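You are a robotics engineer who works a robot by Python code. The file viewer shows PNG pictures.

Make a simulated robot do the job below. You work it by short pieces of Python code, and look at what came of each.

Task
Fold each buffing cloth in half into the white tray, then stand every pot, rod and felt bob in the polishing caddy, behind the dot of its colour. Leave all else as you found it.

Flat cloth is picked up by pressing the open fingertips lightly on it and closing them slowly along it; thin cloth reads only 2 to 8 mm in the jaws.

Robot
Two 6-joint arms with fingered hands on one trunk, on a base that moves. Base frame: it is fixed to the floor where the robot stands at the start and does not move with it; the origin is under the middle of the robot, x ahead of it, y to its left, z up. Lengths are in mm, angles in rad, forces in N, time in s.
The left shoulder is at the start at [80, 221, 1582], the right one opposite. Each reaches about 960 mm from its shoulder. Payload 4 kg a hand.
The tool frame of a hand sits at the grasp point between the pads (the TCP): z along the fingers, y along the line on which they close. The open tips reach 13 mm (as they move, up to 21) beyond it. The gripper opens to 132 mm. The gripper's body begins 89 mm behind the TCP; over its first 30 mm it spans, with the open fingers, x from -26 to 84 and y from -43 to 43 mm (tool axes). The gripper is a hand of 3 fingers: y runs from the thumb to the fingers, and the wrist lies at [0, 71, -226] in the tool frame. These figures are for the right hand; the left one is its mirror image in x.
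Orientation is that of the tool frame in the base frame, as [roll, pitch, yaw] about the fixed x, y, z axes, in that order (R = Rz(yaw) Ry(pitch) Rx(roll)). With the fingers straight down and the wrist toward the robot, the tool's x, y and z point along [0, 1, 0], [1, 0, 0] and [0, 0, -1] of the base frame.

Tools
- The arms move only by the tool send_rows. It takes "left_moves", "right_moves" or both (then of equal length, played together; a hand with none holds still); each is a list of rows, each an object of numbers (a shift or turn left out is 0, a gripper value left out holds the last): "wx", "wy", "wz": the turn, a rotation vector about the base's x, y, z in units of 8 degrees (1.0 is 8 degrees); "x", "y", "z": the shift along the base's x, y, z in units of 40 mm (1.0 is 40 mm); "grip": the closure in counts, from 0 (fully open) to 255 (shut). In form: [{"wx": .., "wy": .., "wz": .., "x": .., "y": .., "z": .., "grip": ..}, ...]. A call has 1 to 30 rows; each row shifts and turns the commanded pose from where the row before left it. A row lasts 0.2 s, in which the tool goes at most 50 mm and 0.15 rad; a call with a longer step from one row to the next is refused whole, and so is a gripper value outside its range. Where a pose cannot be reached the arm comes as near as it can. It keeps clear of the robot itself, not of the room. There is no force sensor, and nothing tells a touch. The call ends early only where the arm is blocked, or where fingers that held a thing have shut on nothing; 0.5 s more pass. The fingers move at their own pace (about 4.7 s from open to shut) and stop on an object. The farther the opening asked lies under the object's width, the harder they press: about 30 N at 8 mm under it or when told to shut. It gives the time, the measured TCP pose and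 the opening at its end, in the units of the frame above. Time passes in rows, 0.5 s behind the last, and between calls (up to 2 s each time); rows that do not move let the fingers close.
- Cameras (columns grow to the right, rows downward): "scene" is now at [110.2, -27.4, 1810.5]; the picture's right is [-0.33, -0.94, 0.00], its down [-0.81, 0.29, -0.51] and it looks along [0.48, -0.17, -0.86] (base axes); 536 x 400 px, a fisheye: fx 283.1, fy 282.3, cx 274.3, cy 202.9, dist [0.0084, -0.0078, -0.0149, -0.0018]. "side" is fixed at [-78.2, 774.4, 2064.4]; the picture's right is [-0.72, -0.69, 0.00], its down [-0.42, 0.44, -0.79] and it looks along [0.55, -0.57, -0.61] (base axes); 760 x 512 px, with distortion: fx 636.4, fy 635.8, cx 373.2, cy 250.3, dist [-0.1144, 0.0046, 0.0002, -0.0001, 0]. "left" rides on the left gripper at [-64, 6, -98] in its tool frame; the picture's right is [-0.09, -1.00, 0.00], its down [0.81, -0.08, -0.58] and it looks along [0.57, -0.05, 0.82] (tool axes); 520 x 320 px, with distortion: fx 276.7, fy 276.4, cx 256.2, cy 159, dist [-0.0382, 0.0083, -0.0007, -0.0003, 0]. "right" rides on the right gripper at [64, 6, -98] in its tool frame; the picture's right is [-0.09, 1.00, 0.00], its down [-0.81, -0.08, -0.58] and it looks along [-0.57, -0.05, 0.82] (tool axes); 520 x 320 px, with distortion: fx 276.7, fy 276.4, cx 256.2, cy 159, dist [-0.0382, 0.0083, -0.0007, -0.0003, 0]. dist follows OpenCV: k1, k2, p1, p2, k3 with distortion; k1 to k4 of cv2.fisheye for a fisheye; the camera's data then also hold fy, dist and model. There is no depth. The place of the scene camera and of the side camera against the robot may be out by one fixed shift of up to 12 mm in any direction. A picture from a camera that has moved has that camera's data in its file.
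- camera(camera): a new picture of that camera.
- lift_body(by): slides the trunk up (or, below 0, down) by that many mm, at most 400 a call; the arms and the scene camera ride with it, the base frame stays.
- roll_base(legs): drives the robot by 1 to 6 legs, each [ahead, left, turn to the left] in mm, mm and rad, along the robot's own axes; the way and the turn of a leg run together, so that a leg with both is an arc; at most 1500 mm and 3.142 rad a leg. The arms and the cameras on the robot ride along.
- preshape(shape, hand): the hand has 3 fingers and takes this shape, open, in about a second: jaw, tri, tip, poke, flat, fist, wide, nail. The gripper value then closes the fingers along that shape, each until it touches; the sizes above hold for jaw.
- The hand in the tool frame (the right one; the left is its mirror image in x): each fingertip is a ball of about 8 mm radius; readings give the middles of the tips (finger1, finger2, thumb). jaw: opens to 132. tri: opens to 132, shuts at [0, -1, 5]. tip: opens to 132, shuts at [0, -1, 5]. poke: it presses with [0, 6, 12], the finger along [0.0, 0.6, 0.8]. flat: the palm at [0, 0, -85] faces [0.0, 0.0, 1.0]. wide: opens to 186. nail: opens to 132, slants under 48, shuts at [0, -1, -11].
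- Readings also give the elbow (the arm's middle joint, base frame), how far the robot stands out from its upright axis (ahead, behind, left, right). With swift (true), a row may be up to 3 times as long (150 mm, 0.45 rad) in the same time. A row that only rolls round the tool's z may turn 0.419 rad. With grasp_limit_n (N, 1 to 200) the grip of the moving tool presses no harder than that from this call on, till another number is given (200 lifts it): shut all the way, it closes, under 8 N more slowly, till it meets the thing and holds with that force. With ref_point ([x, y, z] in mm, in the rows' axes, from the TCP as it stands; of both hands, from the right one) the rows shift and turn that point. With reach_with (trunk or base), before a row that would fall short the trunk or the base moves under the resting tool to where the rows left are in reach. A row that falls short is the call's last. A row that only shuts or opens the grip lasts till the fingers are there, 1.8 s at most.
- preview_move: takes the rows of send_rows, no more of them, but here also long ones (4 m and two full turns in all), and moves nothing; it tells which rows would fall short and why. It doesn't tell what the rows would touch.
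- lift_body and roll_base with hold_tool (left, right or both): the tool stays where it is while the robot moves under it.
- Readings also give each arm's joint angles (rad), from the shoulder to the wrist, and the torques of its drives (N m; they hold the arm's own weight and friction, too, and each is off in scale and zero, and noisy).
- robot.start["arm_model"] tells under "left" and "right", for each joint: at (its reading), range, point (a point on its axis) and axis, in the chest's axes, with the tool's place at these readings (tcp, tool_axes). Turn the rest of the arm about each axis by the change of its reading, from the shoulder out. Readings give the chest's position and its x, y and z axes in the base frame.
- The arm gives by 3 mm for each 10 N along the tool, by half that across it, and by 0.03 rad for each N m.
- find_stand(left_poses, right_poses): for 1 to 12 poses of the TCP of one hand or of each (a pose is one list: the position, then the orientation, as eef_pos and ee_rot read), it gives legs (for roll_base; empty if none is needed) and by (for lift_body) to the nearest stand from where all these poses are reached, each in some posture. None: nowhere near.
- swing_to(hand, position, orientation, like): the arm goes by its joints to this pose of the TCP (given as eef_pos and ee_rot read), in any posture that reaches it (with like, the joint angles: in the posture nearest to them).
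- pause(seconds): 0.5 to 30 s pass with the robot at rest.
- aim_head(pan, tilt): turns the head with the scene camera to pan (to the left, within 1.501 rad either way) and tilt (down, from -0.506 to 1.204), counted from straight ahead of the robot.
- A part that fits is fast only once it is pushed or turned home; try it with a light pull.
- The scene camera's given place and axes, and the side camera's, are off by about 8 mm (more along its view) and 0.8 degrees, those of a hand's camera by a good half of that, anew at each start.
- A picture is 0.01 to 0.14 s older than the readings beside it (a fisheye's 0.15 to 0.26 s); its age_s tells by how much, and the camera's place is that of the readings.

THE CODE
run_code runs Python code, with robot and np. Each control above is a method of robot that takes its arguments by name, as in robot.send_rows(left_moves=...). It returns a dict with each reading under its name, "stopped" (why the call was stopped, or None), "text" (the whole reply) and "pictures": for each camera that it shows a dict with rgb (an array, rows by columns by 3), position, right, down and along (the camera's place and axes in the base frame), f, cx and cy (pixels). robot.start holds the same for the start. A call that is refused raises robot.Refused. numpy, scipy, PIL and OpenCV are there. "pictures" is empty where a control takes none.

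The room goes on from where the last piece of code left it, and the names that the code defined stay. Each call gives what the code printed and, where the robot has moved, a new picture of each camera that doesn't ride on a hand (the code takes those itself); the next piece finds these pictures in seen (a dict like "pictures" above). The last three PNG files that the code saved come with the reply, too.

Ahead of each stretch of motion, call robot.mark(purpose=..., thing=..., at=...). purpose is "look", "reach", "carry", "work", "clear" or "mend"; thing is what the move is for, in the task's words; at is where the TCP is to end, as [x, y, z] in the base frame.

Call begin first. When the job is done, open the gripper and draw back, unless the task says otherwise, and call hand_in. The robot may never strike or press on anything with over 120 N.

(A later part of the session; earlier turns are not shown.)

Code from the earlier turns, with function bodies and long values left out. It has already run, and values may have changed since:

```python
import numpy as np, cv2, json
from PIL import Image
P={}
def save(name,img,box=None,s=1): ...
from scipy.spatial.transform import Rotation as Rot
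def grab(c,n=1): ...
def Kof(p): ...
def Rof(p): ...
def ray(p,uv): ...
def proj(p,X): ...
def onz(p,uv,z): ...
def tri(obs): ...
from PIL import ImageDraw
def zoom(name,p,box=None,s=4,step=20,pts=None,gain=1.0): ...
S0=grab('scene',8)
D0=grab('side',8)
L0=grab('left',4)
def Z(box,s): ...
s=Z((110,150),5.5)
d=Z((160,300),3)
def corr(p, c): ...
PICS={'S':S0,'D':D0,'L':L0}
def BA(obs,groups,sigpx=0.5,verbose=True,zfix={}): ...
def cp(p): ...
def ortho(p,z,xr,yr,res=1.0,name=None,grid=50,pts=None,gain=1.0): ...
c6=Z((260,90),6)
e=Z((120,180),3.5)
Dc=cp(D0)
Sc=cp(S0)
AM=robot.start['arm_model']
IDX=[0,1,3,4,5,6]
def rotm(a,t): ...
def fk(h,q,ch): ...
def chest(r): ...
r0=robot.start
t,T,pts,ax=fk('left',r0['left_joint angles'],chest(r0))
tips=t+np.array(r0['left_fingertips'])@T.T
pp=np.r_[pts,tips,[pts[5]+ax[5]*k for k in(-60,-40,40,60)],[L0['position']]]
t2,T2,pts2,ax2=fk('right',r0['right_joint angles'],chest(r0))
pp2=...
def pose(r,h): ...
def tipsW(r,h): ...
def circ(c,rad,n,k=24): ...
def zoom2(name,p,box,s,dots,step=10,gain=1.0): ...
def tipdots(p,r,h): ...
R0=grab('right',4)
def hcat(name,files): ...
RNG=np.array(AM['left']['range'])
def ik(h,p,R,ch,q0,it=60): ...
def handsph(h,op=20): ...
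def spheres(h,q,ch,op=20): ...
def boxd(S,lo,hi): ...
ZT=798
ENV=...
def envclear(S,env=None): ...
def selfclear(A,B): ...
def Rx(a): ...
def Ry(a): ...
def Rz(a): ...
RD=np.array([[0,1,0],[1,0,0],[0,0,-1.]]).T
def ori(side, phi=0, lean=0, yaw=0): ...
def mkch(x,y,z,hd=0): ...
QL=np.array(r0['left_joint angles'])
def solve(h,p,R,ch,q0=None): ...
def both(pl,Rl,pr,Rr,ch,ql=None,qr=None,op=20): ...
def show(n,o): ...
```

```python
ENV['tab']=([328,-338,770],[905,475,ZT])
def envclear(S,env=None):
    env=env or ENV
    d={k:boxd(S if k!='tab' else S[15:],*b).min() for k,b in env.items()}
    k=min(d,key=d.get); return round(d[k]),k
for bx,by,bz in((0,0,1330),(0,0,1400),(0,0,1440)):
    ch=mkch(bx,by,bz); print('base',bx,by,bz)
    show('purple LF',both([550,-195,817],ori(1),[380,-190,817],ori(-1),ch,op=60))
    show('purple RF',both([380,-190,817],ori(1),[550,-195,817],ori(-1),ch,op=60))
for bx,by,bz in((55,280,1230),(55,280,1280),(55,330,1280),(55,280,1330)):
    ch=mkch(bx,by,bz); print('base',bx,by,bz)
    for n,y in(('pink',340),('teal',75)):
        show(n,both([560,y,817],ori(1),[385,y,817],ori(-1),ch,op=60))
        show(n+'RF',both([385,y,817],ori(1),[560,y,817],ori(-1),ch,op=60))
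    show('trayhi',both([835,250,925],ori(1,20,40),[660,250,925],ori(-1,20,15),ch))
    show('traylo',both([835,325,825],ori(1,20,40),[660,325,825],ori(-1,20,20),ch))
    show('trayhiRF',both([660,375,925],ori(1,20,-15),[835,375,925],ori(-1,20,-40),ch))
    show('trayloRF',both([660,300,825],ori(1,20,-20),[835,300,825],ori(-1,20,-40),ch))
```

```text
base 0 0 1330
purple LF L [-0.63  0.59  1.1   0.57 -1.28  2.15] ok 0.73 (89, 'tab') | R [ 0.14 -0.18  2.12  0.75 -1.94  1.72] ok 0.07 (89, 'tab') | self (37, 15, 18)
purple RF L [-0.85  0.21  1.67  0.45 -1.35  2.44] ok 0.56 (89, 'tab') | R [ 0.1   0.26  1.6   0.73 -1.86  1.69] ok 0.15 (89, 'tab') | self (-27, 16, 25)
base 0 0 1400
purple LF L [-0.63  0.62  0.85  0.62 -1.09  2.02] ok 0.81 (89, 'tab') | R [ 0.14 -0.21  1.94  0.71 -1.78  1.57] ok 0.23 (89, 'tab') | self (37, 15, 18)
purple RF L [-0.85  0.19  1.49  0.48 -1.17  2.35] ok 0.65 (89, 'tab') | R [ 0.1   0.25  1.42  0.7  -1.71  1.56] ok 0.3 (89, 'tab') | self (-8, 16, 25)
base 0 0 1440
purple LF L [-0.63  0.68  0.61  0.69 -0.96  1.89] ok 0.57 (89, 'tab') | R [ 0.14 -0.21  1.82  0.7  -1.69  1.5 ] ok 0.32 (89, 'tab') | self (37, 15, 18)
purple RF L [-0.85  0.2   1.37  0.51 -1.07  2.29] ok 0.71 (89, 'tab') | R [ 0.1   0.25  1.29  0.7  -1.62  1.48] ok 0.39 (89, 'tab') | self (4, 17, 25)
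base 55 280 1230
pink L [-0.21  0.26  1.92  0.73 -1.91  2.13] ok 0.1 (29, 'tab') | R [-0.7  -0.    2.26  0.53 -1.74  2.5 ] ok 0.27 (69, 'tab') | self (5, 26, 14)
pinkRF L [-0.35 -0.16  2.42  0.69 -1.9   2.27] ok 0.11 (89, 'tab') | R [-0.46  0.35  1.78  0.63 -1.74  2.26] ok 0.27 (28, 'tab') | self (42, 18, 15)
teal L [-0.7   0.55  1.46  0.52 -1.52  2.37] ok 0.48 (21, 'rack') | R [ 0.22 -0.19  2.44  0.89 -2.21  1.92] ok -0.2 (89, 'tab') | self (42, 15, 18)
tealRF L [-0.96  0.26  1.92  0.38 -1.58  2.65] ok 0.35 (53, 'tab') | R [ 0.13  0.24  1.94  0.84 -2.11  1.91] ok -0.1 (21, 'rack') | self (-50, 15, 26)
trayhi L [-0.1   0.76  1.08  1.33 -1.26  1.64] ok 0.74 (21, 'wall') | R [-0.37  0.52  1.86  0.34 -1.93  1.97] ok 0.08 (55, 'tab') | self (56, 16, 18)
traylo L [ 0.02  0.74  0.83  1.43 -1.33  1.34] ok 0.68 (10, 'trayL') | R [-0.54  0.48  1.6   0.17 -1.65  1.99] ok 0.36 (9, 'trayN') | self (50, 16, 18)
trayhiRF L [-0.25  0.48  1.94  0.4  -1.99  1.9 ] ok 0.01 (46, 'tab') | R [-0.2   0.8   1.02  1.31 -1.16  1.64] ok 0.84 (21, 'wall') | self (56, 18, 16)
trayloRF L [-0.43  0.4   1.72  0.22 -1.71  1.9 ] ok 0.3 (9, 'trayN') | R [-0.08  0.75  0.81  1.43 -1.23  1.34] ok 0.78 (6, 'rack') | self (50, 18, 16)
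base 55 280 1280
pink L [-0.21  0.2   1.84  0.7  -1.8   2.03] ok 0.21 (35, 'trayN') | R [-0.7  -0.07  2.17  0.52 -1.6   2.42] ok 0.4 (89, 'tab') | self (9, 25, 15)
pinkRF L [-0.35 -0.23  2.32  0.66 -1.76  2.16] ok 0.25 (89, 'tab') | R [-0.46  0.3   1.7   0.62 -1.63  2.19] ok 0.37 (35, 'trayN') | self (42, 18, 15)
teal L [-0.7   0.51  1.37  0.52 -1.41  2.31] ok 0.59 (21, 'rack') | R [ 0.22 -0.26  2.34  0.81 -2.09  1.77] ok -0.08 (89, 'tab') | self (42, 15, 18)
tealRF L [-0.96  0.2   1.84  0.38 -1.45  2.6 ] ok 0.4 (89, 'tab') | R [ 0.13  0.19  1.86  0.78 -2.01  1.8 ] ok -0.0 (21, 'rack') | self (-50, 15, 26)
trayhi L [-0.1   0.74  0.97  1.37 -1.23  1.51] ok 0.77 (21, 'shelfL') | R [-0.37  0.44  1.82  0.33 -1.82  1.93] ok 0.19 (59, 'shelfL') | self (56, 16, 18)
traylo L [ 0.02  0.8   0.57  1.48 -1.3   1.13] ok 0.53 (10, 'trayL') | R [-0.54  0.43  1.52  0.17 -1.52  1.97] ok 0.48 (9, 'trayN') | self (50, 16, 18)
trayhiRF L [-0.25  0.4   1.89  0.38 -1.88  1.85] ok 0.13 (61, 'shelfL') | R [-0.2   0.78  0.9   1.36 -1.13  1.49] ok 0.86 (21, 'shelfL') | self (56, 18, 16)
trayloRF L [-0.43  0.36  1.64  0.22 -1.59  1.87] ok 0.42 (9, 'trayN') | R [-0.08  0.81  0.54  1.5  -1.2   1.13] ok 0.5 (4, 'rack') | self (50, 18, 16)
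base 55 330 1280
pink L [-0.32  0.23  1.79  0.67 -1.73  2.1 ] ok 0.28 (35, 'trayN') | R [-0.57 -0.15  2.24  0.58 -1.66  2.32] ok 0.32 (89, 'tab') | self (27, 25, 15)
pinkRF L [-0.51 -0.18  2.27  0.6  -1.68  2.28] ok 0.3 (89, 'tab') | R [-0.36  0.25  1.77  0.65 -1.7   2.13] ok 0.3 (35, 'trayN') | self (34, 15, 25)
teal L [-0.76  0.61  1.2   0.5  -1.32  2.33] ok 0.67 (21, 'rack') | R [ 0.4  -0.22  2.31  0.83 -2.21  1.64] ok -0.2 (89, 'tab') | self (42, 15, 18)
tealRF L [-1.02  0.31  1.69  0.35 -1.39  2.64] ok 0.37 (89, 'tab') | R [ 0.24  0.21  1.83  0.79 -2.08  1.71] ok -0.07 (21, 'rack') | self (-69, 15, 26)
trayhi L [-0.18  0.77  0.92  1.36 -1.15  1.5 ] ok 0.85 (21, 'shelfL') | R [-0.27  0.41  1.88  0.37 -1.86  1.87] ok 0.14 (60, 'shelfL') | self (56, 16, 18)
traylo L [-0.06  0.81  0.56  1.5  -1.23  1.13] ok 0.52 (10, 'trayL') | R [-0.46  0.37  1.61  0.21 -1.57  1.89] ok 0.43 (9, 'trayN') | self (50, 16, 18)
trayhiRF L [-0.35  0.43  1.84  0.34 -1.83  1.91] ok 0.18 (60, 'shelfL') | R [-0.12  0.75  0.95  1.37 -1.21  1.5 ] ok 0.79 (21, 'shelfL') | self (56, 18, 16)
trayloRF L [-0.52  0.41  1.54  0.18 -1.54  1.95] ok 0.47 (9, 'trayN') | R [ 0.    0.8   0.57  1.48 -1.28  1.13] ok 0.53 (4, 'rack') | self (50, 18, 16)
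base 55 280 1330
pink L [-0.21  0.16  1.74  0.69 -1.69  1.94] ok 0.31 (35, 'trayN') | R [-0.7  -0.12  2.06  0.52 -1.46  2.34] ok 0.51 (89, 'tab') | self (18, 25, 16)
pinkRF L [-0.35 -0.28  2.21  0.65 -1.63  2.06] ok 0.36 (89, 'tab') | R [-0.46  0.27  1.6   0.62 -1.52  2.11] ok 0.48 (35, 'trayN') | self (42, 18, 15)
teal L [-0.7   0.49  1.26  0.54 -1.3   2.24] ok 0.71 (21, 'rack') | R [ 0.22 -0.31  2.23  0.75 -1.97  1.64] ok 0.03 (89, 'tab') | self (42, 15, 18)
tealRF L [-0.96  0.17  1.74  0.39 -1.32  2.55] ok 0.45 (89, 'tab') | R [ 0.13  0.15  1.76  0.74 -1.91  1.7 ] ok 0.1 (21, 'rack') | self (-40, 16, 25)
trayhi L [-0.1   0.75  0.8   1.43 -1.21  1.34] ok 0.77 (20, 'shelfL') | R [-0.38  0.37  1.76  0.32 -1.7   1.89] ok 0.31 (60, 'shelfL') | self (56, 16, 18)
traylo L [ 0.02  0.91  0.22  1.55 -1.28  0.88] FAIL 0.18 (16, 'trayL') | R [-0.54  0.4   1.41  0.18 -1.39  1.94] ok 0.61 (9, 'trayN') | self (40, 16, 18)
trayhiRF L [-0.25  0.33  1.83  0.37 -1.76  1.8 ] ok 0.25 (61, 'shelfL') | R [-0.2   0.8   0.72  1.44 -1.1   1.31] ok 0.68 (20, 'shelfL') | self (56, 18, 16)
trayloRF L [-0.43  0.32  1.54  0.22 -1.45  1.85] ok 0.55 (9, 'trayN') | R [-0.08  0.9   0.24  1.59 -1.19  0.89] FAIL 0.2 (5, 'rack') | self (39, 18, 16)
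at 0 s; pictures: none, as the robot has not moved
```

```python
from scipy.spatial.transform import Slerp
from scipy.interpolate import PchipInterpolator
LAST=dict(robot.start); CMD={h:pose(LAST,h) for h in('left','right')}; OPEN={'left':132.,'right':132.}
def cnt(op,full=132): return float(np.clip(255*(1-op/full),0,255))
def path(h,wps,n,ease=True,start=None):
    # wps: list of (frac,pos,R,opening) ; returns n poses
    p0,R0_=start or CMD[h]; fr=[0]+[w[0] for w in wps]; Ps=[p0];Rs=[R0_];Os=[OPEN[h]]
    for w in wps:
        Ps.append(np.array(w[1],float) if w[1] is not None else Ps[-1]); Rs.append(w[2] if w[2] is not None else Rs[-1]); Os.append(w[3] if len(w)>3 and w[3] is not None else Os[-1])
    u=np.arange(1,n+1)/n
    if ease: u=0.5*u+0.5*(3*u**2-2*u**3)
    Pp=PchipInterpolator(fr,np.array(Ps))(u); Rr=Slerp(fr,Rot.from_matrix(np.array(Rs)))(np.clip(u,0,1)).as_matrix(); Oo=np.interp(u,fr,Os)
    return [(Pp[i],Rr[i],Oo[i]) for i in range(n)]
def torows(h,pl):
    p,R=CMD[h]; o=OPEN[h]; rows=[]
    for p2,R2,o2 in pl:
        dp=(p2-p)/40; w=np.degrees(Rot.from_matrix(R2@R.T).as_rotvec())/8
        row=dict(x=dp[0],y=dp[1],z=dp[2],wx=w[0],wy=w[1],wz=w[2]); row={k:float(v) for k,v in row.items()}
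        if abs(o2-o)>1e-6: row['grip']=cnt(o2)
        rows.append(row); p,R,o=p2,R2,o2
    return rows
def check(plL=None,plR=None,ch=None,q=None,every=False,env=None):
    ch=ch or chest(LAST); n=len(plL or plR)
    ql,qr=q or (np.array(LAST['left_joint angles']),np.array(LAST['right_joint angles']))
    w={'eL':(999,),'eR':(999,),'self':(999,),'mL':(9,),'mR':(9,),'dq':(0,)}
    for i in range(n):
        a=plL[i] if plL else (*CMD['left'],OPEN['left']); b=plR[i] if plR else (*CMD['right'],OPEN['right'])
        A=ik('left',a[0],a[1],ch,ql);B=ik('right',b[0],b[1],ch,qr)
        dq=max(np.abs(A[0]-ql).max(),np.abs(B[0]-qr).max()); ql,qr=A[0],B[0]
        SA=spheres('left',ql,ch,max(a[2],0));SB=spheres('right',qr,ch,max(b[2],0))
        v={'eL':envclear(SA,env),'eR':envclear(SB,env),'self':selfclear(SA,SB),'mL':(round(float(A[2]),2) if A[1]<1e-3 else -9,),'mR':(round(float(B[2]),2) if B[1]<1e-3 else -9,)}
        if every: print(i,v,ql[IDX].round(2),qr[IDX].round(2))
        for k in v:
            if v[k][0]<w[k][0]: w[k]=v[k]+('row',i)
        if dq>w['dq'][0]: w['dq']=(round(float(dq),2),i)
    st=[]
    for pl in(plL,plR):
        if pl and n>1: st.append((round(max(np.linalg.norm(pl[i+1][0]-pl[i][0]) for i in range(n-1))),round(max(Rot.from_matrix(pl[i+1][1]@pl[i][1].T).magnitude() for i in range(n-1)),3)))
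    print(w,'steps',st); return ql,qr
def upd(r,resync=False,quiet=False):
    global LAST
    LAST=r
    for h in('left','right'):
        if resync: CMD[h]=pose(r,h)
        t,T=pose(r,h)
        if not quiet: print(h,t,'err',(t-CMD[h][0]).round(1),np.degrees(Rot.from_matrix(T@CMD[h][1].T).as_rotvec()).round(1),'open',r[h+'_opening'],r[h+'_fingertips'])
    if not quiet: print('t',r['clock'],'stopped',r['stopped'],'chest',r['chest position'],'base',r['robot x, y, heading'])
    return r
def go(plL=None,plR=None,quiet=False,**kw):
    a={}
    if plL: a['left_moves']=torows('left',plL)
    if plR: a['right_moves']=torows('right',plR)
    r=robot.send_rows(**a,**kw)
    for h,pl in(('left',plL),('right',plR)):
        if pl: CMD[h]=(pl[-1][0].copy(),pl[-1][1].copy()); OPEN[h]=pl[-1][2]
    if r['stopped']: print('STOPPED',r['text'])
    return upd(r,resync=bool(r['stopped']),quiet=quiet)
N=16
plL=path('left',[(.25,[570,150,1045],Rz(8)@RD,120),(1,[548,-198,1050],ori(1),70)],N)
plR=path('right',[(.25,[500,-370,975],Rz(-25)@RD,120),(1,[388,-189,1050],ori(-1),70)],N)
q=check(plL,plR,every=True)
print(robot.preview_move(left_moves=torows('left',plL),right_moves=torows('right',plR))['text'])
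```

```text
0 {'eL': (-16, 'shelfL'), 'eR': (29, 'shelfM'), 'self': (308, 28, 27), 'mL': (-0.09,), 'mR': (-0.04,)} [-0.07  0.84  0.57  0.07 -2.1   0.11] [ 0.31  0.59  0.78 -0.17 -2.05 -0.27]
1 {'eL': (-13, 'shelfM'), 'eR': (41, 'shelfM'), 'self': (303, 28, 27), 'mL': (-0.2,), 'mR': (-0.1,)} [-0.08  0.71  0.8   0.1  -2.21  0.16] [ 0.32  0.53  0.88 -0.13 -2.1  -0.2 ]
2 {'eL': (-6, 'shelfM'), 'eR': (55, 'shelfM'), 'self': (298, 28, 27), 'mL': (-0.28,), 'mR': (-0.15,)} [-0.09  0.61  0.98  0.14 -2.28  0.22] [ 0.33  0.48  0.99 -0.07 -2.16 -0.1 ]
3 {'eL': (7, 'shelfM'), 'eR': (71, 'shelfM'), 'self': (293, 28, 27), 'mL': (-0.32,), 'mR': (-0.2,)} [-0.1   0.54  1.11  0.19 -2.33  0.29] [ 0.35  0.42  1.09  0.01 -2.21  0.01]
4 {'eL': (14, 'shelfM'), 'eR': (87, 'shelfM'), 'self': (288, 28, 27), 'mL': (-0.32,), 'mR': (-0.24,)} [-0.11  0.51  1.16  0.26 -2.33  0.41] [ 0.36  0.37  1.19  0.09 -2.25  0.14]
5 {'eL': (20, 'shelfM'), 'eR': (103, 'shelfM'), 'self': (283, 28, 27), 'mL': (-0.29,), 'mR': (-0.27,)} [-0.12  0.49  1.19  0.38 -2.3   0.6 ] [ 0.36  0.31  1.29  0.18 -2.28  0.29]
6 {'eL': (26, 'shelfM'), 'eR': (120, 'shelfM'), 'self': (275, 28, 27), 'mL': (-0.23,), 'mR': (-0.29,)} [-0.14  0.47  1.23  0.49 -2.24  0.81] [ 0.37  0.25  1.39  0.28 -2.29  0.44]
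7 {'eL': (30, 'shelfM'), 'eR': (139, 'shelfM'), 'self': (264, 28, 27), 'mL': (-0.15,), 'mR': (-0.29,)} [-0.17  0.46  1.26  0.58 -2.16  1.01] [ 0.37  0.19  1.49  0.38 -2.29  0.61]
8 {'eL': (35, 'shelfM'), 'eR': (158, 'shelfM'), 'self': (252, 28, 27), 'mL': (-0.05,), 'mR': (-0.27,)} [-0.22  0.44  1.28  0.65 -2.06  1.2 ] [ 0.36  0.13  1.59  0.48 -2.28  0.78]
9 {'eL': (44, 'shelfM'), 'eR': (177, 'shelfM'), 'self': (212, 12, 18), 'mL': (0.07,), 'mR': (-0.24,)} [-0.28  0.43  1.29  0.69 -1.94  1.37] [ 0.34  0.07  1.68  0.56 -2.24  0.95]
10 {'eL': (53, 'shelfM'), 'eR': (188, 'shelfM'), 'self': (163, 12, 18), 'mL': (0.2,), 'mR': (-0.19,)} [-0.34  0.44  1.29  0.71 -1.81  1.54] [ 0.32  0.02  1.77  0.63 -2.19  1.11]
11 {'eL': (57, 'shelfM'), 'eR': (195, 'shelfM'), 'self': (118, 13, 18), 'mL': (0.33,), 'mR': (-0.13,)} [-0.41  0.45  1.27  0.7  -1.67  1.69] [ 0.29 -0.03  1.85  0.68 -2.13  1.26]
12 {'eL': (56, 'shelfM'), 'eR': (202, 'shelfM'), 'self': (80, 14, 18), 'mL': (0.46,), 'mR': (-0.06,)} [-0.48  0.47  1.23  0.68 -1.54  1.82] [ 0.25 -0.08  1.92  0.71 -2.07  1.39]
13 {'eL': (56, 'shelfM'), 'eR': (208, 'shelfM'), 'self': (51, 15, 18), 'mL': (0.59,), 'mR': (0.0,)} [-0.54  0.51  1.18  0.65 -1.42  1.94] [ 0.21 -0.12  1.98  0.73 -2.    1.51]
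14 {'eL': (56, 'shelfM'), 'eR': (212, 'shelfM'), 'self': (30, 15, 18), 'mL': (0.69,), 'mR': (0.07,)} [-0.6   0.55  1.11  0.61 -1.32  2.05] [ 0.16 -0.15  2.02  0.74 -1.94  1.6 ]
15 {'eL': (56, 'shelfM'), 'eR': (216, 'shelfM'), 'self': (27, 15, 18), 'mL': (0.78,), 'mR': (0.12,)} [-0.64  0.59  1.05  0.58 -1.23  2.13] [ 0.13 -0.17  2.06  0.74 -1.89  1.68]
{'eL': (-16, 'shelfL', 'row', 0), 'eR': (29, 'shelfM', 'row', 0), 'self': (27, 15, 18, 'row', 15), 'mL': (-0.32, 'row', 3), 'mR': (-0.29, 'row', 6), 'dq': (0.31, 0)} steps [(40, 0.149), (24, 0.118)]
left hand would fall short: row 1, 2, 3, 4, 5, 6, 16 (row 1: joint 5 at its end (1 is at the shoulder); short by 14.0 mm and 0.017 rad; another posture of the arm reaches the last pose; with reach_with the robot looks for a place from which the rows are in reach)
right hand would fall short: row 1, 2, 3, 4, 5, 6, 7, 8, 9, 10, 11, 12, 13, 14, 15, 16 (row 1: joint 5 at its end (1 is at the shoulder); short by 9.0 mm and 0.052 rad; another posture of the arm reaches the last pose; with reach_with the robot looks for a place from which the rows are in reach)
left fingertips at the last pose, as now bent (base frame): [[556.0, -123.0, 1047.0], [532.0, -123.0, 1047.0], [544.0, -272.0, 1048.0]]
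right fingertips at the last pose, as now bent (base frame): [[399.0, -262.0, 1046.0], [375.0, -262.0, 1046.0], [387.0, -113.0, 1047.0]]
at 0 s; pictures: scene, side
```

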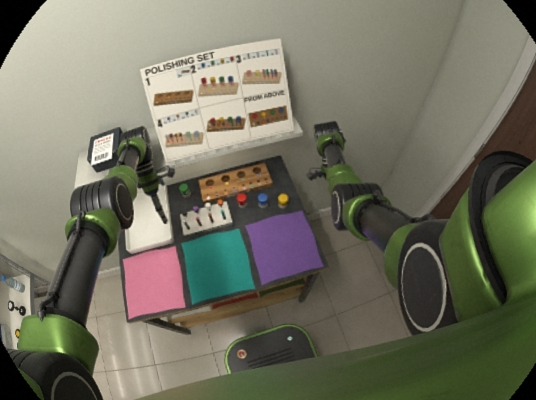

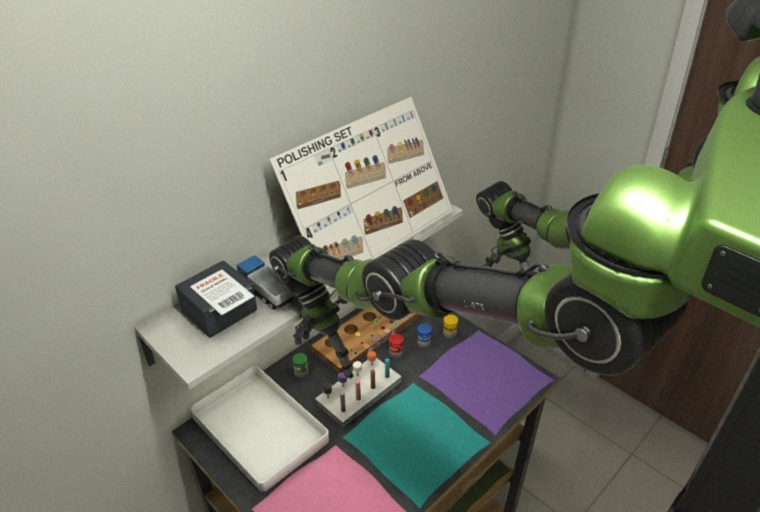

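```python
N=18
plL=path('left',[(.25,[605,150,1025],Ry(-20)@Rz(10)@RD,120),(.6,[565,0,1030],Ry(-14)@Rz(52)@RD,95),(1,[555,-198,1040],ori(1),70)],N)
plR=path('right',[(.25,[520,-370,960],Ry(-13)@Rz(-15)@RD,120),(.6,[440,-290,1000],Ry(-16)@Rz(-52)@RD,95),(1,[380,-189,1040],ori(-1),70)],N)
q=check(plL,plR,every=True)
print(robot.preview_move(left_moves=torows('left',plL),right_moves=torows('right',plR))['text'])
```

```text
0 {'eL': (-17, 'shelfL'), 'eR': (29, 'shelfM'), 'self': (308, 28, 27), 'mL': (-0.06,), 'mR': (-0.01,)} [-0.07  0.83  0.59  0.07 -2.06  0.11] [ 0.31  0.58  0.79 -0.18 -2.02 -0.3 ]
1 {'eL': (-12, 'shelfL'), 'eR': (43, 'shelfM'), 'self': (302, 28, 27), 'mL': (-0.11,), 'mR': (-0.03,)} [-0.07  0.7   0.82  0.09 -2.11  0.14] [ 0.32  0.52  0.9  -0.15 -2.04 -0.27]
2 {'eL': (1, 'shelfM'), 'eR': (59, 'shelfM'), 'self': (297, 28, 27), 'mL': (-0.11,), 'mR': (-0.04,)} [-0.08  0.59  1.01  0.12 -2.12  0.19] [ 0.33  0.46  1.01 -0.11 -2.05 -0.23]
3 {'eL': (23, 'shelfM'), 'eR': (78, 'shelfM'), 'self': (290, 28, 27), 'mL': (-0.09,), 'mR': (-0.05,)} [-0.09  0.49  1.17  0.14 -2.1   0.24] [ 0.34  0.39  1.13 -0.06 -2.06 -0.18]
4 {'eL': (48, 'shelfL'), 'eR': (100, 'shelfM'), 'self': (283, 28, 27), 'mL': (-0.05,), 'mR': (-0.05,)} [-0.11  0.4   1.31  0.16 -2.06  0.3 ] [ 0.35  0.31  1.25 -0.01 -2.05 -0.13]
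5 {'eL': (55, 'shelfL'), 'eR': (118, 'shelfM'), 'self': (277, 28, 27), 'mL': (-0.03,), 'mR': (-0.06,)} [-0.12  0.36  1.37  0.24 -2.04  0.44] [ 0.36  0.25  1.33  0.07 -2.07 -0.02]
6 {'eL': (61, 'shelfM'), 'eR': (138, 'shelfM'), 'self': (267, 28, 27), 'mL': (-0.0,), 'mR': (-0.09,)} [-0.15  0.34  1.39  0.33 -2.01  0.62] [ 0.37  0.19  1.43  0.16 -2.09  0.11]
7 {'eL': (70, 'shelfM'), 'eR': (162, 'shelfM'), 'self': (254, 28, 27), 'mL': (0.05,), 'mR': (-0.1,)} [-0.2   0.33  1.41  0.43 -1.96  0.82] [ 0.37  0.12  1.55  0.26 -2.11  0.26]
8 {'eL': (77, 'shelfM'), 'eR': (187, 'shelfM'), 'self': (241, 28, 27), 'mL': (0.13,), 'mR': (-0.1,)} [-0.26  0.33  1.42  0.51 -1.88  1.02] [ 0.36  0.05  1.66  0.36 -2.11  0.42]
9 {'eL': (79, 'shelfM'), 'eR': (202, 'shelfM'), 'self': (209, 12, 18), 'mL': (0.23,), 'mR': (-0.08,)} [-0.31  0.33  1.41  0.56 -1.78  1.2 ] [ 0.36 -0.02  1.76  0.46 -2.09  0.58]
10 {'eL': (74, 'shelfM'), 'eR': (208, 'shelfM'), 'self': (170, 13, 18), 'mL': (0.32,), 'mR': (-0.06,)} [-0.37  0.35  1.39  0.59 -1.69  1.36] [ 0.33 -0.07  1.83  0.53 -2.06  0.75]
11 {'eL': (68, 'shelfM'), 'eR': (211, 'shelfM'), 'self': (132, 14, 18), 'mL': (0.4,), 'mR': (-0.04,)} [-0.42  0.38  1.34  0.61 -1.61  1.5 ] [ 0.3  -0.1   1.88  0.58 -2.05  0.92]
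12 {'eL': (64, 'shelfM'), 'eR': (213, 'shelfM'), 'self': (101, 14, 18), 'mL': (0.48,), 'mR': (-0.02,)} [-0.47  0.41  1.29  0.61 -1.53  1.64] [ 0.27 -0.12  1.92  0.63 -2.02  1.08]
13 {'eL': (60, 'shelfM'), 'eR': (216, 'shelfM'), 'self': (75, 15, 18), 'mL': (0.55,), 'mR': (0.01,)} [-0.51  0.45  1.23  0.61 -1.45  1.76] [ 0.24 -0.15  1.96  0.66 -1.99  1.23]
14 {'eL': (56, 'shelfM'), 'eR': (219, 'shelfM'), 'self': (55, 15, 18), 'mL': (0.63,), 'mR': (0.05,)} [-0.55  0.5   1.17  0.61 -1.38  1.87] [ 0.21 -0.16  1.99  0.69 -1.96  1.37]
15 {'eL': (53, 'shelfM'), 'eR': (221, 'shelfM'), 'self': (43, 15, 18), 'mL': (0.7,), 'mR': (0.08,)} [-0.58  0.54  1.1   0.6  -1.31  1.96] [ 0.18 -0.18  2.02  0.71 -1.93  1.48]
16 {'eL': (51, 'shelfM'), 'eR': (223, 'shelfM'), 'self': (40, 15, 18), 'mL': (0.76,), 'mR': (0.11,)} [-0.61  0.58  1.04  0.6  -1.25  2.03] [ 0.15 -0.19  2.04  0.72 -1.89  1.58]
17 {'eL': (49, 'shelfM'), 'eR': (224, 'shelfM'), 'self': (42, 15, 18), 'mL': (0.81,), 'mR': (0.14,)} [-0.63  0.61  0.98  0.59 -1.2   2.09] [ 0.13 -0.2   2.05  0.73 -1.87  1.66]
{'eL': (-17, 'shelfL', 'row', 0), 'eR': (29, 'shelfM', 'row', 0), 'self': (40, 15, 18, 'row', 16), 'mL': (-0.11, 'row', 1), 'mR': (-0.1, 'row', 7), 'dq': (0.33, 0)} steps [(37, 0.146), (27, 0.128)]
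left hand would fall short: row 1, 2, 3, 4, 5, 6, 7, 8 (row 1: joint 5 at its end (1 is at the shoulder); short by 7.0 mm and 0.035 rad; another posture of the arm reaches the last pose; with reach_with the robot looks for a place from which the rows are in reach)
right hand would fall short: row 1, 2, 3, 4, 5, 6, 7, 8, 9, 10, 11, 12, 13, 14, 15, 16, 17, 18 (row 1: joint 5 at its end (1 is at the shoulder); short by 3.0 mm and 0.035 rad; another posture of the arm reaches the last pose; with reach_with the robot looks for a place from which the rows are in reach)
left fingertips at the last pose, as now bent (base frame): [[563.0, -123.0, 1037.0], [539.0, -123.0, 1037.0], [551.0, -272.0, 1038.0]]
right fingertips at the last pose, as now bent (base frame): [[391.0, -262.0, 1036.0], [367.0, -262.0, 1036.0], [379.0, -113.0, 1037.0]]
at 0 s; pictures: scene, side
```

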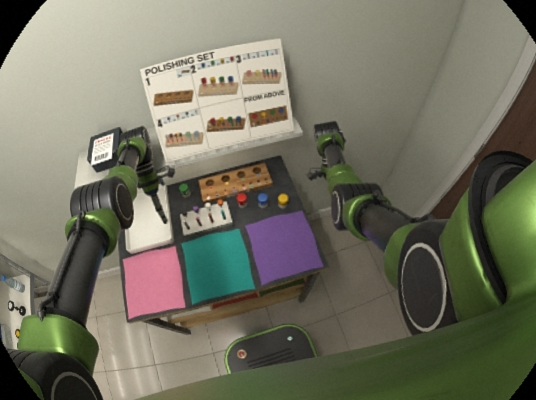

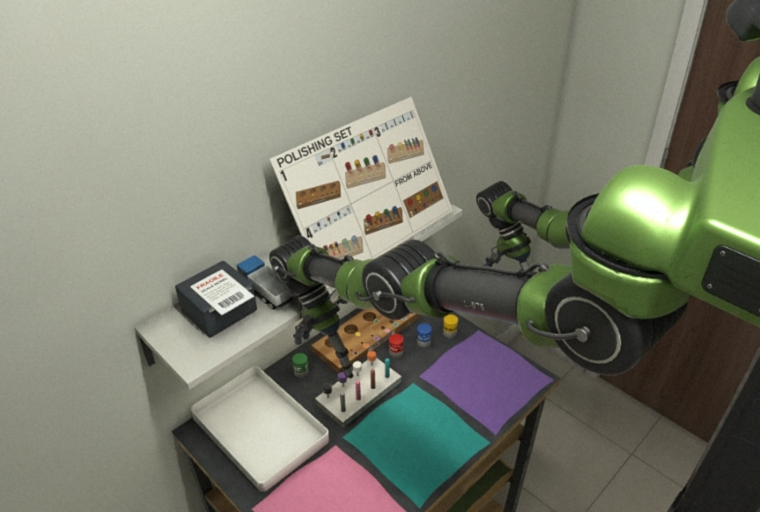

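```python
def pv(plL=None,plR=None):
    a={}
    if plL: a['left_moves']=torows('left',plL)
    if plR: a['right_moves']=torows('right',plR)
    t=robot.preview_move(**a)['text']; print('\n'.join(x for x in t.split('\n') if 'fingertips at' not in x))
for ph in (0,5,10,20):
    print(ph); pv(plR=[(np.array([380,-189,1040.]),ori(-1,ph),132.)])
N=18
plL=path('left',[(.22,[630,155,1015],Ry(-26)@Rz(5)@RD,120),(.6,[575,0,1020],Ry(-22)@Rz(50)@RD,95),(1,[555,-198,1030],ori(1,0),70)],N)
plR=path('right',[(.22,[545,-375,955],Ry(-20)@Rz(-10)@RD,120),(.6,[460,-290,990],Ry(-26)@Rz(-52)@RD,95),(1,[385,-189,1030],ori(-1,6),70)],N)
q=check(plL,plR); pv(plL,plR)
```

```text
0
right hand would fall short: row 1 (row 1: joint 5 at its end (1 is at the shoulder); short by 279.0 mm and 1.571 rad; another posture of the arm reaches the last pose; with reach_with the robot looks for a place from which the rows are in reach)
5
right hand would fall short: row 1 (row 1: joint 5 at its end (1 is at the shoulder); short by 279.0 mm and 1.571 rad; another posture of the arm reaches the last pose; with reach_with the robot looks for a place from which the rows are in reach)
10
right hand would fall short: row 1 (row 1: joint 5 at its end (1 is at the shoulder); short by 279.0 mm and 1.571 rad; another posture of the arm reaches the last pose; with reach_with the robot looks for a place from which the rows are in reach)
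20
right hand would fall short: row 1 (row 1: joint 5 at its end (1 is at the shoulder); short by 279.0 mm and 1.588 rad; another posture of the arm reaches the last pose; with reach_with the robot looks for a place from which the rows are in reach)
{'eL': (-17, 'shelfL', 'row', 0), 'eR': (30, 'shelfM', 'row', 0), 'self': (44, 15, 18, 'row', 16), 'mL': (-0.06, 'row', 1), 'mR': (0.01, 'row', 0), 'dq': (0.33, 0)} steps [(36, 0.144), (27, 0.135)]
left hand would fall short: row 1, 2, 3, 4, 5, 6, 7, 8, 9, 16, 18 (row 1: joint 5 at its end (1 is at the shoulder); short by 5.0 mm and 0.052 rad; another posture of the arm reaches the last pose; with reach_with the robot looks for a place from which the rows are in reach)
at 0 s; pictures: scene, side
```

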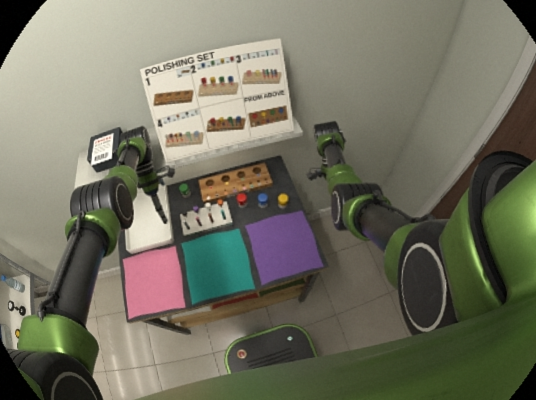

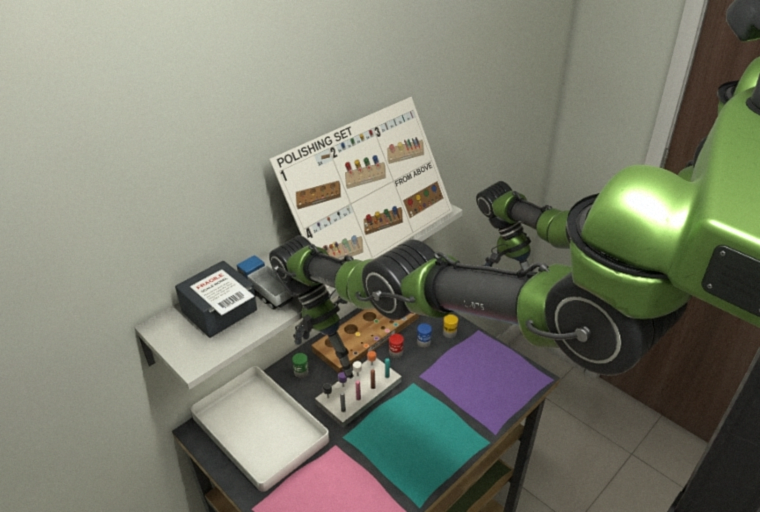

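```python
ch=chest(LAST)
OFF={h:pose(LAST,h)[0]-fk(h,LAST[h+'_joint angles'],ch)[0] for h in('left','right')}
print(OFF)
def evalL(pl):
    q=QL.copy(); m=[];c=[]
    for p,R,o in pl:
        q,e,mg=ik('left',p-OFF['left'],R,ch,q); m.append(mg if e<1e-3 else -9); S=spheres('left',q,ch,o); S[:,:3]+=OFF['left']; c.append(envclear(S)[0])
    return np.round(m,2),c
S=spheres('left',QL,ch,132); S[:,:3]+=OFF['left']; print(envclear(S), boxd(S,*ENV['shelfL']).round())
for p1,ph in(([650,160,985],22),([640,160,975],22),([660,160,985],26),([645,160,960],24)):
    pl=path('left',[(.22,p1,Ry(-ph)@Rz(5)@RD,120),(.6,[590,0,990],Ry(-22)@Rz(50)@RD,95),(1,[555,-198,1030],ori(1,0),70)],N)
    print(p1,ph,*evalL(pl)); pv(pl,plR)
```

```text
{'left': array([ 3.11430524, -0.82424402, -2.02195225]), 'right': array([ 3.26802246, -1.0547101 , -1.89324677])}
(-32, 'shelfL') [ 85.  65.  47.  25.   2.  85.  65.  47.  25.   2. 138. 128. 119.  96.
  75.  -5. -16. -32.  14.  16. -11.  -9.  -5.  33.  74. 118. 160. 260.
 263. 359. 453. 547.]
[650, 160, 985] 22 [-0.    0.01  0.05  0.11  0.16  0.17  0.19  0.24  0.32  0.41  0.49  0.54
  0.59  0.64  0.69  0.74  0.79  0.83] [-23, -30, -26, -1, 21, 30, 42, 54, 66, 70, 69, 65, 60, 57, 54, 52, 50, 49]
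every row is in reach
[640, 160, 975] 22 [-0.01  0.01  0.06  0.12  0.17  0.18  0.2   0.25  0.32  0.42  0.49  0.53
  0.59  0.64  0.69  0.74  0.79  0.83] [-22, -35, -20, 7, 32, 41, 51, 60, 70, 71, 69, 64, 59, 56, 53, 51, 50, 49]
every row is in reach
[660, 160, 985] 26 [-0.01  0.01  0.07  0.15  0.22  0.22  0.24  0.27  0.33  0.42  0.49  0.54
  0.59  0.64  0.69  0.74  0.79  0.83] [-21, -29, -21, 5, 27, 31, 41, 53, 65, 71, 69, 65, 61, 58, 55, 53, 51, 49]
every row is in reach
[645, 160, 960] 24 [0.02 0.05 0.12 0.19 0.25 0.25 0.26 0.29 0.34 0.42 0.48 0.53 0.58 0.63
 0.69 0.74 0.79 0.83] [-25, -41, -19, 9, 35, 42, 51, 61, 71, 71, 69, 64, 60, 56, 54, 52, 50, 49]
every row is in reach
at 0 s; pictures: scene, side
```

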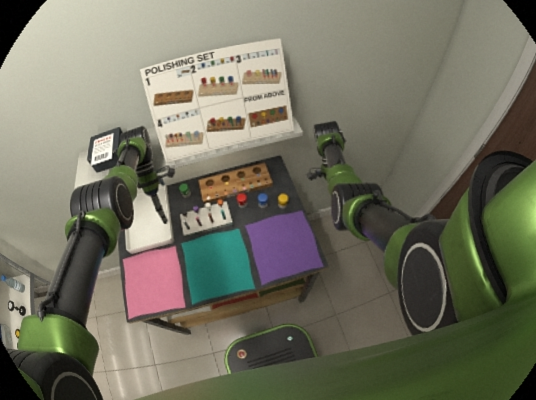

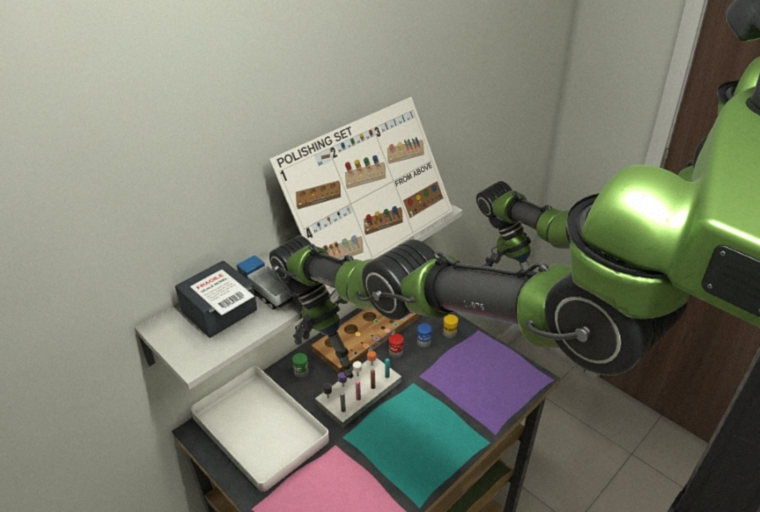

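```python
ENV['shelfL']=([699,120,1128],[910,475,1152]); ENV['stuff']=([745,170,1150],[910,440,1230]); ENV['shelfM']=([692,-340,1128],[910,120,1165]); ENV['card1']=([730,-312,1150],[910,120,1270]);ENV['card2']=([770,-312,1150],[910,120,1420])
def evalL(pl,n=7):
    q=QL.copy(); m=[];c=[]
    for p,R,o in pl[:n]:
        q,e,mg=ik('left',p-OFF['left'],R,ch,q); m.append(mg if e<1e-3 else -9); S=spheres('left',q,ch,o); S[:,:3]+=OFF['left']; c.append(min(boxd(S,*ENV[k]).min() for k in('shelfL','shelfM','card1','card2')))
    return np.round(m,2),np.round(c)
print(evalL([(*CMD['left'],132)]))
res=[]
for x in(630,640,650,660):
  for z in(985,1000,1015):
    for ph in(22,26):
        pl=path('left',[(.2,[x,172,z],Ry(-ph)@Rz(3)@RD,120),(.6,[585,10,995],Ry(-24)@Rz(50)@RD,95),(1,[555,-198,1030],ori(1,0),70)],20)
        m,c=evalL(pl); print(x,z,ph,m,c)
```

```text
(array([-9]), array([-13.]))
630 985 22 [-0.03 -0.03  0.    0.06  0.11  0.12  0.13] [-8.  6. 24. 43. 61. 70. 75.]
630 985 26 [-0.04 -0.03  0.01  0.08  0.16  0.16  0.17] [-7. 10. 30. 52. 68. 72. 76.]
630 1000 22 [-0.05 -0.06 -0.03  0.01  0.07  0.08  0.1 ] [-8.  6. 27. 42. 55. 60. 67.]
630 1000 26 [-0.05 -0.06 -0.02  0.04  0.11  0.12  0.14] [-7. 10. 29. 44. 56. 61. 67.]
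630 1015 22 [-0.06 -0.09 -0.07 -0.03  0.02  0.04  0.07] [-8.  6. 19. 32. 43. 51. 60.]
630 1015 26 [-0.07 -0.08 -0.06 -0.01  0.07  0.08  0.11] [-7.  9. 20. 34. 44. 52. 61.]
640 985 22 [-0.02 -0.01  0.03  0.08  0.13  0.13  0.15] [-9.  3. 18. 34. 54. 62. 68.]
640 985 26 [-0.03 -0.01  0.03  0.1   0.18  0.17  0.18] [-8.  7. 24. 43. 61. 65. 71.]
640 1000 22 [-0.04 -0.04 -0.01  0.03  0.08  0.09  0.11] [-9.  3. 21. 37. 47. 53. 61.]
640 1000 26 [-0.04 -0.04 -0.01  0.06  0.13  0.13  0.15] [-8.  7. 25. 38. 51. 55. 62.]
640 1015 22 [-0.05 -0.07 -0.05 -0.02  0.04  0.06  0.09] [-9.  3. 15. 25. 37. 45. 54.]
640 1015 26 [-0.06 -0.07 -0.04  0.01  0.09  0.1   0.12] [-8.  7. 16. 28. 38. 45. 55.]
650 985 22 [-0.    0.01  0.05  0.1   0.15  0.15  0.16] [-10.   0.  13.  26.  45.  51.  60.]
650 985 26 [-0.01  0.    0.05  0.12  0.19  0.19  0.2 ] [-9.  4. 18. 35. 55. 58. 63.]
650 1000 22 [-0.02 -0.02  0.    0.05  0.1   0.11  0.13] [-10.   0.  16.  30.  41.  45.  53.]
650 1000 26 [-0.03 -0.03  0.01  0.07  0.15  0.15  0.16] [-9.  4. 22. 34. 44. 48. 55.]
650 1015 22 [-0.04 -0.05 -0.04  0.    0.06  0.08  0.1 ] [-10.   0.  11.  20.  30.  37.  47.]
650 1015 26 [-0.05 -0.05 -0.03  0.03  0.1   0.12  0.14] [-9.  4. 12. 22. 33. 39. 48.]
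660 985 22 [0.   0.02 0.06 0.12 0.17 0.18 0.19] [-10.  -1.   9.  19.  34.  39.  49.]
660 985 26 [-0.01  0.01  0.06  0.14  0.21  0.21  0.22] [-9.  2. 15. 28. 46. 49. 55.]
660 1000 22 [-0.02 -0.01  0.02  0.07  0.12  0.14  0.15] [-10.  -1.  13.  24.  35.  38.  44.]
660 1000 26 [-0.03 -0.02  0.02  0.09  0.17  0.17  0.18] [-9.  2. 18. 30. 37. 40. 47.]
660 1015 22 [-0.03 -0.04 -0.02  0.02  0.08  0.1   0.12] [-10.  -1.  10.  16.  23.  28.  38.]
660 1015 26 [-0.04 -0.05 -0.02  0.04  0.12  0.14  0.16] [-9.  2. 10. 17. 26. 31. 40.]
at 0 s; pictures: none, as the robot has not moved
```

```python
N=20
plL=path('left',[(.2,[647,172,982],Ry(-24)@Rz(3)@RD,120),(.6,[585,10,992],Ry(-24)@Rz(50)@RD,95),(1,[555,-198,1030],ori(1,0),70)],N)
plR=path('right',[(.22,[545,-375,955],Ry(-20)@Rz(-10)@RD,120),(.6,[460,-290,990],Ry(-26)@Rz(-52)@RD,95),(1,[385,-189,1030],ori(-1,6),70)],N)
print(evalL(plL)); check(plL,plR)
t=robot.preview_move(left_moves=torows('left',plL),right_moves=torows('right',plR))['text']; print(t)
if 'fall short' not in t:
    robot.mark(purpose='reach',thing='purple buffing cloth',at=[555,-198,817])
    r=go(plL,plR); print(r['left_joint angles'],r['right_joint angles'])
    L1=grab('left',3);R1=grab('right',3); PICS['L1']=L1;PICS['R1']=R1; r1=r
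    zoom('a.png',L1,None,2.5,20);zoom('b.png',R1,None,2.5,20)
```

```text
(array([-0.01,  0.  ,  0.05,  0.11,  0.17,  0.17,  0.18]), array([-9.,  3., 16., 33., 52., 59., 66.]))
{'eL': (-9, 'card1', 'row', 0), 'eR': (31, 'shelfM', 'row', 0), 'self': (45, 15, 18, 'row', 18), 'mL': (0.03, 'row', 0), 'mR': (0.01, 'row', 0), 'dq': (0.2, 0)} steps [(35, 0.128), (25, 0.121)]
every row is in reach
left fingertips at the last pose, as now bent (base frame): [[564.0, -123.0, 1027.0], [540.0, -123.0, 1027.0], [551.0, -272.0, 1028.0]]
right fingertips at the last pose, as now bent (base frame): [[396.0, -262.0, 1028.0], [372.0, -262.0, 1025.0], [384.0, -113.0, 1027.0]]
left [ 551.5 -196.7 1031.2] err [-3.5  1.3  1.2] [ 0.3 -0.  -0. ] open 69.0 [[-11.3, 42.6, 5.1], [11.9, 43.1, 4.7], [-0.3, -44.2, 3.6]]
right [ 384.4 -189.2 1030.6] err [-0.6 -0.2  0.6] [-0.1 -0.  -0. ] open 69.5 [[12.3, 43.8, 4.7], [-12.5, 42.7, 4.2], [0.1, -44.4, 4.2]]
t 5.6 stopped None chest [3.1, -1.5, 1582.2] base [1.0, -1.6, 0.001]
[-0.637, 0.592, 0.0, 0.991, 0.586, -1.189, 2.094] [0.134, -0.26, 0.0, 2.075, 0.719, -1.761, 1.56]
left noise 2.3770354731496957
right noise 7.354232172238734
at 6 s; pictures: scene, side, a.png, b.png
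```

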